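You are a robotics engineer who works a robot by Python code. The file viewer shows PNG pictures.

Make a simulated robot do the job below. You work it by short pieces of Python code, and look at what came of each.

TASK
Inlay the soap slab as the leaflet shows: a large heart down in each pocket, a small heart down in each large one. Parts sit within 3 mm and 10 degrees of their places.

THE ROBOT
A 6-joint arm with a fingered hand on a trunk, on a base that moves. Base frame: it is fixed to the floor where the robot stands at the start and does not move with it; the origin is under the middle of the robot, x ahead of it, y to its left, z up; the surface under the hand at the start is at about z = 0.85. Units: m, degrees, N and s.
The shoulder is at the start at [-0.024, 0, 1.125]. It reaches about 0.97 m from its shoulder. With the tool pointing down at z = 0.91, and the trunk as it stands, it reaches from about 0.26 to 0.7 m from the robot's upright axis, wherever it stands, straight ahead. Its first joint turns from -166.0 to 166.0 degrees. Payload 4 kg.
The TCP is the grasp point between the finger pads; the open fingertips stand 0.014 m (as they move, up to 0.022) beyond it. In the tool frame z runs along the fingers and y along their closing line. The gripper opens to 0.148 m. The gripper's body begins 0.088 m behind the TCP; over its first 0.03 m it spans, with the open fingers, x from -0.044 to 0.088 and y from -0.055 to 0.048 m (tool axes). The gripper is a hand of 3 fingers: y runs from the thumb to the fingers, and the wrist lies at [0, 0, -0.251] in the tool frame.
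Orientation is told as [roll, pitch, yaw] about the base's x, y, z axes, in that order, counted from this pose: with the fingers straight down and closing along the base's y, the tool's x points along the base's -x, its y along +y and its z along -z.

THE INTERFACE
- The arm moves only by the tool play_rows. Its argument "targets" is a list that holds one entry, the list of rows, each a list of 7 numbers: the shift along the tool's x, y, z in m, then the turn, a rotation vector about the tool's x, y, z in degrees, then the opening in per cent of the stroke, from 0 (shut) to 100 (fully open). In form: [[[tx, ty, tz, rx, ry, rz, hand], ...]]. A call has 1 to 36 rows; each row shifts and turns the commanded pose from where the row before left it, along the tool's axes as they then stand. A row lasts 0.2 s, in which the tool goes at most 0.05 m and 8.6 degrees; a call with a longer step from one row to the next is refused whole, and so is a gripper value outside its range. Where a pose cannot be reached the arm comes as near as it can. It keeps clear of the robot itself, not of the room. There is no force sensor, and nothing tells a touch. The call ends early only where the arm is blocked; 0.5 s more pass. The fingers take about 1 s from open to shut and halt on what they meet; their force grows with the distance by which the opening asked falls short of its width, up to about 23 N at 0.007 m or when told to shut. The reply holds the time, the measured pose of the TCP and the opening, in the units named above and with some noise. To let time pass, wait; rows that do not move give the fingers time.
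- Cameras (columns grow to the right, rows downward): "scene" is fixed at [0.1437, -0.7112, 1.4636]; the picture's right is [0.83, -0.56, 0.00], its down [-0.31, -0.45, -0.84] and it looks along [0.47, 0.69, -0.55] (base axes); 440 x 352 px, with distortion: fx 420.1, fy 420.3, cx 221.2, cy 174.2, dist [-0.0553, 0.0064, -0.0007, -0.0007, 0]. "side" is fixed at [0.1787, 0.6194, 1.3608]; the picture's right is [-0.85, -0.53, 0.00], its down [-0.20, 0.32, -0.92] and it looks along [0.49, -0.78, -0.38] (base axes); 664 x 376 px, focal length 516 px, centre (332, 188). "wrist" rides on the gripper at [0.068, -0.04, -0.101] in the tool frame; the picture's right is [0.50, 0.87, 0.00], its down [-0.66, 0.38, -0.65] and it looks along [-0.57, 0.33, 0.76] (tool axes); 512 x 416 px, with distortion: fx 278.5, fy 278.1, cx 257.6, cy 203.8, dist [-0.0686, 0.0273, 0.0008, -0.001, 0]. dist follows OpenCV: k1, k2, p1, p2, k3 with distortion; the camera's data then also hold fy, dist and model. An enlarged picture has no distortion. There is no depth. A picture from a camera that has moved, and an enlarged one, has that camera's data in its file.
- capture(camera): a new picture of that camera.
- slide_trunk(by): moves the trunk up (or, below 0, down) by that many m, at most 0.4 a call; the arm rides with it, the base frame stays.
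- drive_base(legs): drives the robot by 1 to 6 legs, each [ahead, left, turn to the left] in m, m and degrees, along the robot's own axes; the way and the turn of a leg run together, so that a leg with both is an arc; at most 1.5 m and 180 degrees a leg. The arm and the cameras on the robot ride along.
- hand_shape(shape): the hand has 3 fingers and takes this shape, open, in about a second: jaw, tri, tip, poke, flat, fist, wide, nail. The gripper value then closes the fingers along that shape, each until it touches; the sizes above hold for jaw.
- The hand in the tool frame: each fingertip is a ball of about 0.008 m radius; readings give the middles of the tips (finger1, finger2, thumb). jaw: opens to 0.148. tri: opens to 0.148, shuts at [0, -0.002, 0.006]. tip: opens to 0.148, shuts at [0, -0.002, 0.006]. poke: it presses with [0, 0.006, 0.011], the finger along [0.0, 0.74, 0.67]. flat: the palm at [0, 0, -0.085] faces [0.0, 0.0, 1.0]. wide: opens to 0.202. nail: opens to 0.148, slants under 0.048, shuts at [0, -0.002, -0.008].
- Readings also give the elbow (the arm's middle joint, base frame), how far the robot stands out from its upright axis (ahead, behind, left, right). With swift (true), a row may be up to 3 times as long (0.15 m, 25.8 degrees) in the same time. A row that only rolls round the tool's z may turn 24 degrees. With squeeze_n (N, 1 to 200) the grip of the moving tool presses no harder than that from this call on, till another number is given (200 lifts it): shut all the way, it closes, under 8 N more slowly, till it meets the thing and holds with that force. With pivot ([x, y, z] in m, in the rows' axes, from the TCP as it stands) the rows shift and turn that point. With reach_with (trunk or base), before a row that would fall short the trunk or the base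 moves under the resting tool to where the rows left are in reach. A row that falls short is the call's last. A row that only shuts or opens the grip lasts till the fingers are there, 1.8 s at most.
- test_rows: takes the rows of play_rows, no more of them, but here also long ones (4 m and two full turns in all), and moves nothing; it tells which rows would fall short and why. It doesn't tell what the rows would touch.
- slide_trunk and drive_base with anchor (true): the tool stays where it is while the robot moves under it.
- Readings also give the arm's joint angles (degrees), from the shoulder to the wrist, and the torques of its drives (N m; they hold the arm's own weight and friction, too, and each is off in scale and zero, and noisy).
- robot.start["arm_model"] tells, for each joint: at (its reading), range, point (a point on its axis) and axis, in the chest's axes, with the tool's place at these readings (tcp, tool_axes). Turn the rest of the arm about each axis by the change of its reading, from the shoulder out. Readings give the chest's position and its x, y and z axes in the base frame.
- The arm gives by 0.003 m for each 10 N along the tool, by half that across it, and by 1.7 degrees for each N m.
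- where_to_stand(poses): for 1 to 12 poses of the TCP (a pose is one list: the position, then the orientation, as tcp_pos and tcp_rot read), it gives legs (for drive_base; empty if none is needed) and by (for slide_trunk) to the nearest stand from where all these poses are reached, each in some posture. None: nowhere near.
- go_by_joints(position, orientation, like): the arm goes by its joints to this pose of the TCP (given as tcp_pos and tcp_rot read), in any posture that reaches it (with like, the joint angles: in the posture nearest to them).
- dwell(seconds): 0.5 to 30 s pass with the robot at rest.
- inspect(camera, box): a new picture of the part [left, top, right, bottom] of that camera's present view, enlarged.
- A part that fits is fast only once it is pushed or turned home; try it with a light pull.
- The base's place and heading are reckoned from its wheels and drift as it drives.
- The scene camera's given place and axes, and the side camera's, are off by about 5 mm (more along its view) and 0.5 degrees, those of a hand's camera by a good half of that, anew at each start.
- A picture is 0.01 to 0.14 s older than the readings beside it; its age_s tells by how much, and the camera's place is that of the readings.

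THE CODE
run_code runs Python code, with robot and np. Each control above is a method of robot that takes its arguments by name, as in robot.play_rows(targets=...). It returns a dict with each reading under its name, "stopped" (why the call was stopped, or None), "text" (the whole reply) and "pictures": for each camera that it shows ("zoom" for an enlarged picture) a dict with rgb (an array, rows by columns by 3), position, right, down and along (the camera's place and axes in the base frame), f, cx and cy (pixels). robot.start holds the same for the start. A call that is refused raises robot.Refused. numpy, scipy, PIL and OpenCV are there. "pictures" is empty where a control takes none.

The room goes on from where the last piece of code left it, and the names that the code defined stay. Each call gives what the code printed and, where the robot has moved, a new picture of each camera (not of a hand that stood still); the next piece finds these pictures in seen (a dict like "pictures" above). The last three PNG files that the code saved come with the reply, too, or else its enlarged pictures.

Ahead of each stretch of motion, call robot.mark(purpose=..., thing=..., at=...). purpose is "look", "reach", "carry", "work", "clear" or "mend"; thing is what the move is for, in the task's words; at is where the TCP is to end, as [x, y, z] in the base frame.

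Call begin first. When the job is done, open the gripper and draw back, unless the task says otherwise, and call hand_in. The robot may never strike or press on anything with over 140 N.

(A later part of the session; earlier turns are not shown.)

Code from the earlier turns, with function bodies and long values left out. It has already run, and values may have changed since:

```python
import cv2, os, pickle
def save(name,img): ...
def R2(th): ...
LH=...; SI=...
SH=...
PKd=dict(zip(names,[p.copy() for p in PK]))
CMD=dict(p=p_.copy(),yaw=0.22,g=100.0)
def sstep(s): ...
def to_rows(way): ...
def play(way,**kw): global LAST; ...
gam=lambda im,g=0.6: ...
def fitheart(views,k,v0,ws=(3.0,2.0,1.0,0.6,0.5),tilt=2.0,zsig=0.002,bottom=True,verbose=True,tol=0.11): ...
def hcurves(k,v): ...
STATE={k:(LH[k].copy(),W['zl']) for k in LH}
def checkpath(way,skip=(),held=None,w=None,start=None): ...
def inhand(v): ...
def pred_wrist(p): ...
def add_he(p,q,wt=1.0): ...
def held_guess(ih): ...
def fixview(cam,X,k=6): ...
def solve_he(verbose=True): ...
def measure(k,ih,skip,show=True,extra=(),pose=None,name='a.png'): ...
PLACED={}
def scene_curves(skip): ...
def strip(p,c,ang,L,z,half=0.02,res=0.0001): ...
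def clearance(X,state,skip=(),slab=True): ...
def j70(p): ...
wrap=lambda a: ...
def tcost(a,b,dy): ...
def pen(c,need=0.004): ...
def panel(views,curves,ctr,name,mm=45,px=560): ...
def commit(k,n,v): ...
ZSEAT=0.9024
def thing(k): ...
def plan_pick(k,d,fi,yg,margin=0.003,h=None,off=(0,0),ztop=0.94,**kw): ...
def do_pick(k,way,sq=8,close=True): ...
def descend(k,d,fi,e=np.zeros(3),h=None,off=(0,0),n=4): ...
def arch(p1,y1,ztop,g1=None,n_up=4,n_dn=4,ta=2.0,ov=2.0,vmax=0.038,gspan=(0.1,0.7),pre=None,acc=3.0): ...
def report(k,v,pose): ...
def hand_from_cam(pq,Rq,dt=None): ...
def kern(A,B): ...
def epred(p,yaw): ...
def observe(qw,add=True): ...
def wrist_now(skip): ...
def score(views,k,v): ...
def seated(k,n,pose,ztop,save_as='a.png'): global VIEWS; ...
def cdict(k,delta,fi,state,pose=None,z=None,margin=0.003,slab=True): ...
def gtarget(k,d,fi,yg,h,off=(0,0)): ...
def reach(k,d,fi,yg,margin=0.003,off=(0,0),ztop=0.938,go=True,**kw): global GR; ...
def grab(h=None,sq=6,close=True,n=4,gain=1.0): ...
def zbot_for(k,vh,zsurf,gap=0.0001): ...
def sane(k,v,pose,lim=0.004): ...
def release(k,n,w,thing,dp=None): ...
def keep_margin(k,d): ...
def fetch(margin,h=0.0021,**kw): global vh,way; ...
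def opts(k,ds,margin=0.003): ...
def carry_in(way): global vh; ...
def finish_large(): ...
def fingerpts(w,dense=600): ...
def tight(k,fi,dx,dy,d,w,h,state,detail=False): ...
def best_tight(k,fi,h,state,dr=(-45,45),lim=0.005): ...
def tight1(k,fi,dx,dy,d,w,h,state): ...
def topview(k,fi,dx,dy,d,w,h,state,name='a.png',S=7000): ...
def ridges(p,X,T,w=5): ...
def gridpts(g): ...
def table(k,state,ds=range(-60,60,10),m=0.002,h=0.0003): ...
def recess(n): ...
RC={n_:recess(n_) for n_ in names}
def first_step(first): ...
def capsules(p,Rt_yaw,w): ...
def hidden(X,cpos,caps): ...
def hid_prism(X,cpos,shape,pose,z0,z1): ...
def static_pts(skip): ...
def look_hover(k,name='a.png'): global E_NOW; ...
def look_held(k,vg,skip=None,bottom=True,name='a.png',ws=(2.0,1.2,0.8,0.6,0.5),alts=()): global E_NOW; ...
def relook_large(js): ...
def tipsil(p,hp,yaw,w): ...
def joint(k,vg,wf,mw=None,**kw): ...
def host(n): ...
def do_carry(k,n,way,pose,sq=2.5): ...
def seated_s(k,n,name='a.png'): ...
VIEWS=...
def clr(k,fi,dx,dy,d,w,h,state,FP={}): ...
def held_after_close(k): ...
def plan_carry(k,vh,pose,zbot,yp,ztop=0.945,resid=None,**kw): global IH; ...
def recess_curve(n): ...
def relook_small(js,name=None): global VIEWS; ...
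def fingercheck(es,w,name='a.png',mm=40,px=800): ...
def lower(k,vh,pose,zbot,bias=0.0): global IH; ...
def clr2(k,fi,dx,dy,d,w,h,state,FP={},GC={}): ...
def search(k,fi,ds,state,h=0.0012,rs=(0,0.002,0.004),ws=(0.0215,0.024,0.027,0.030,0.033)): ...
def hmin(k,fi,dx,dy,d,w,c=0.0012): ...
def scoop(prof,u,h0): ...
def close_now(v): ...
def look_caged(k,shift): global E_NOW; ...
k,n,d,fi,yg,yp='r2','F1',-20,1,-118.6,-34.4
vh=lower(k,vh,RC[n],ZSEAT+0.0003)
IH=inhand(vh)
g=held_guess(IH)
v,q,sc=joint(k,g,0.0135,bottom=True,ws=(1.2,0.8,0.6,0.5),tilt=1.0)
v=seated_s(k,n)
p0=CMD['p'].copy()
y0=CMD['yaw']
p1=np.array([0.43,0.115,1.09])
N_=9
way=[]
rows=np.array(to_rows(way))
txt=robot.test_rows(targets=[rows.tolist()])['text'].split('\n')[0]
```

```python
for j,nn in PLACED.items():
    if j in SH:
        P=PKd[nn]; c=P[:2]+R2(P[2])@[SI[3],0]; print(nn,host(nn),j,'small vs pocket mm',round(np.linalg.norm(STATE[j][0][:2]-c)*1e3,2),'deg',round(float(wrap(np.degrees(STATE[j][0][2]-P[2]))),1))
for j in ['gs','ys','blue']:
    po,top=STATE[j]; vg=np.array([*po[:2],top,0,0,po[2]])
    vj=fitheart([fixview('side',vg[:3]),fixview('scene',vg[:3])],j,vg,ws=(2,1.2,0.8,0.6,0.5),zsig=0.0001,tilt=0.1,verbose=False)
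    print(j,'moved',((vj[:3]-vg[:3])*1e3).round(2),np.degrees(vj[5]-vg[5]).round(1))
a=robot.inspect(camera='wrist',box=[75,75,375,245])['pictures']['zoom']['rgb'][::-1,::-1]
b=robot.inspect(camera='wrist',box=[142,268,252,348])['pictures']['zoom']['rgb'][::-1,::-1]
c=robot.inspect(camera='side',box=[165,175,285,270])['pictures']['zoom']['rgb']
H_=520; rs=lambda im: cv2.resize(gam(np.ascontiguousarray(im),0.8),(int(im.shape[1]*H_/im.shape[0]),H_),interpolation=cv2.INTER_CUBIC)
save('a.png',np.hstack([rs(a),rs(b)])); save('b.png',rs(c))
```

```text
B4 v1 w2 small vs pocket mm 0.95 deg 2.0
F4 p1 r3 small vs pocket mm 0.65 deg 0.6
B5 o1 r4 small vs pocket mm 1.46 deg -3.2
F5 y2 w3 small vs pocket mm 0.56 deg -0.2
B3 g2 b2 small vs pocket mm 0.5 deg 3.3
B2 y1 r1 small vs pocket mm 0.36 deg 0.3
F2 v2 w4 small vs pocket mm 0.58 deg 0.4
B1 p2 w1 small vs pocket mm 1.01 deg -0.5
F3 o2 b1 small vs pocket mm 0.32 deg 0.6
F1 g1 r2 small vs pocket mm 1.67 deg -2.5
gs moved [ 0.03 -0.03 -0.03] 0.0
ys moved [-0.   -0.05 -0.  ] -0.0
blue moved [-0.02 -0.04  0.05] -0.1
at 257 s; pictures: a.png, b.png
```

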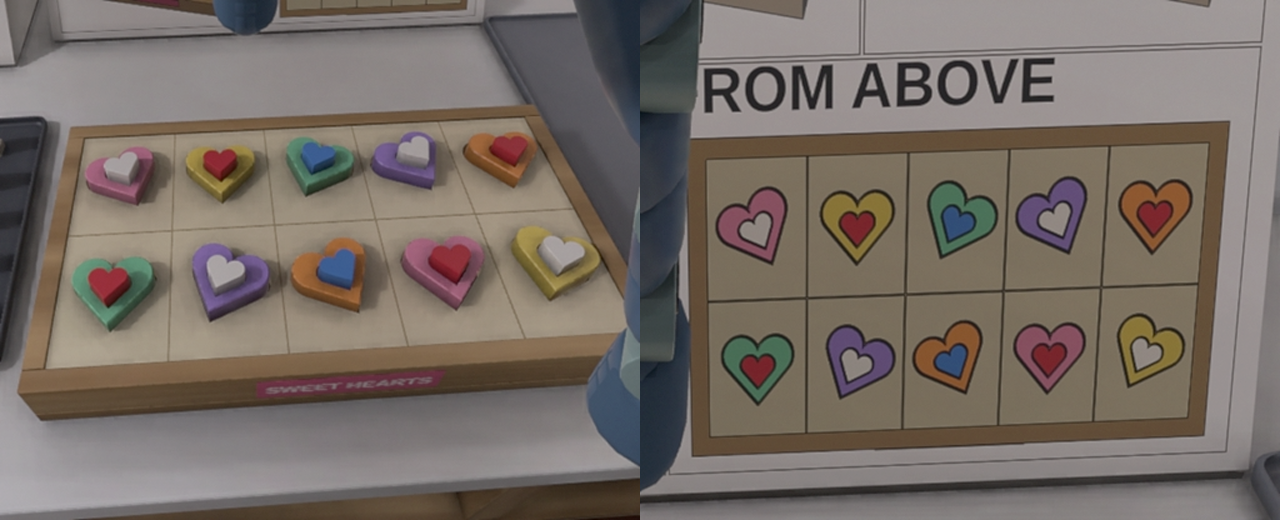

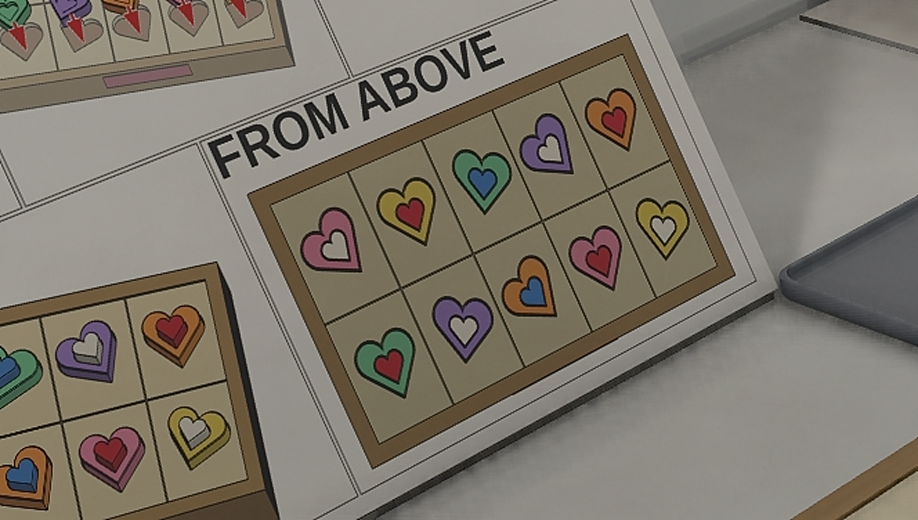

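Request:
hand_in()

```text
Handed in.
```

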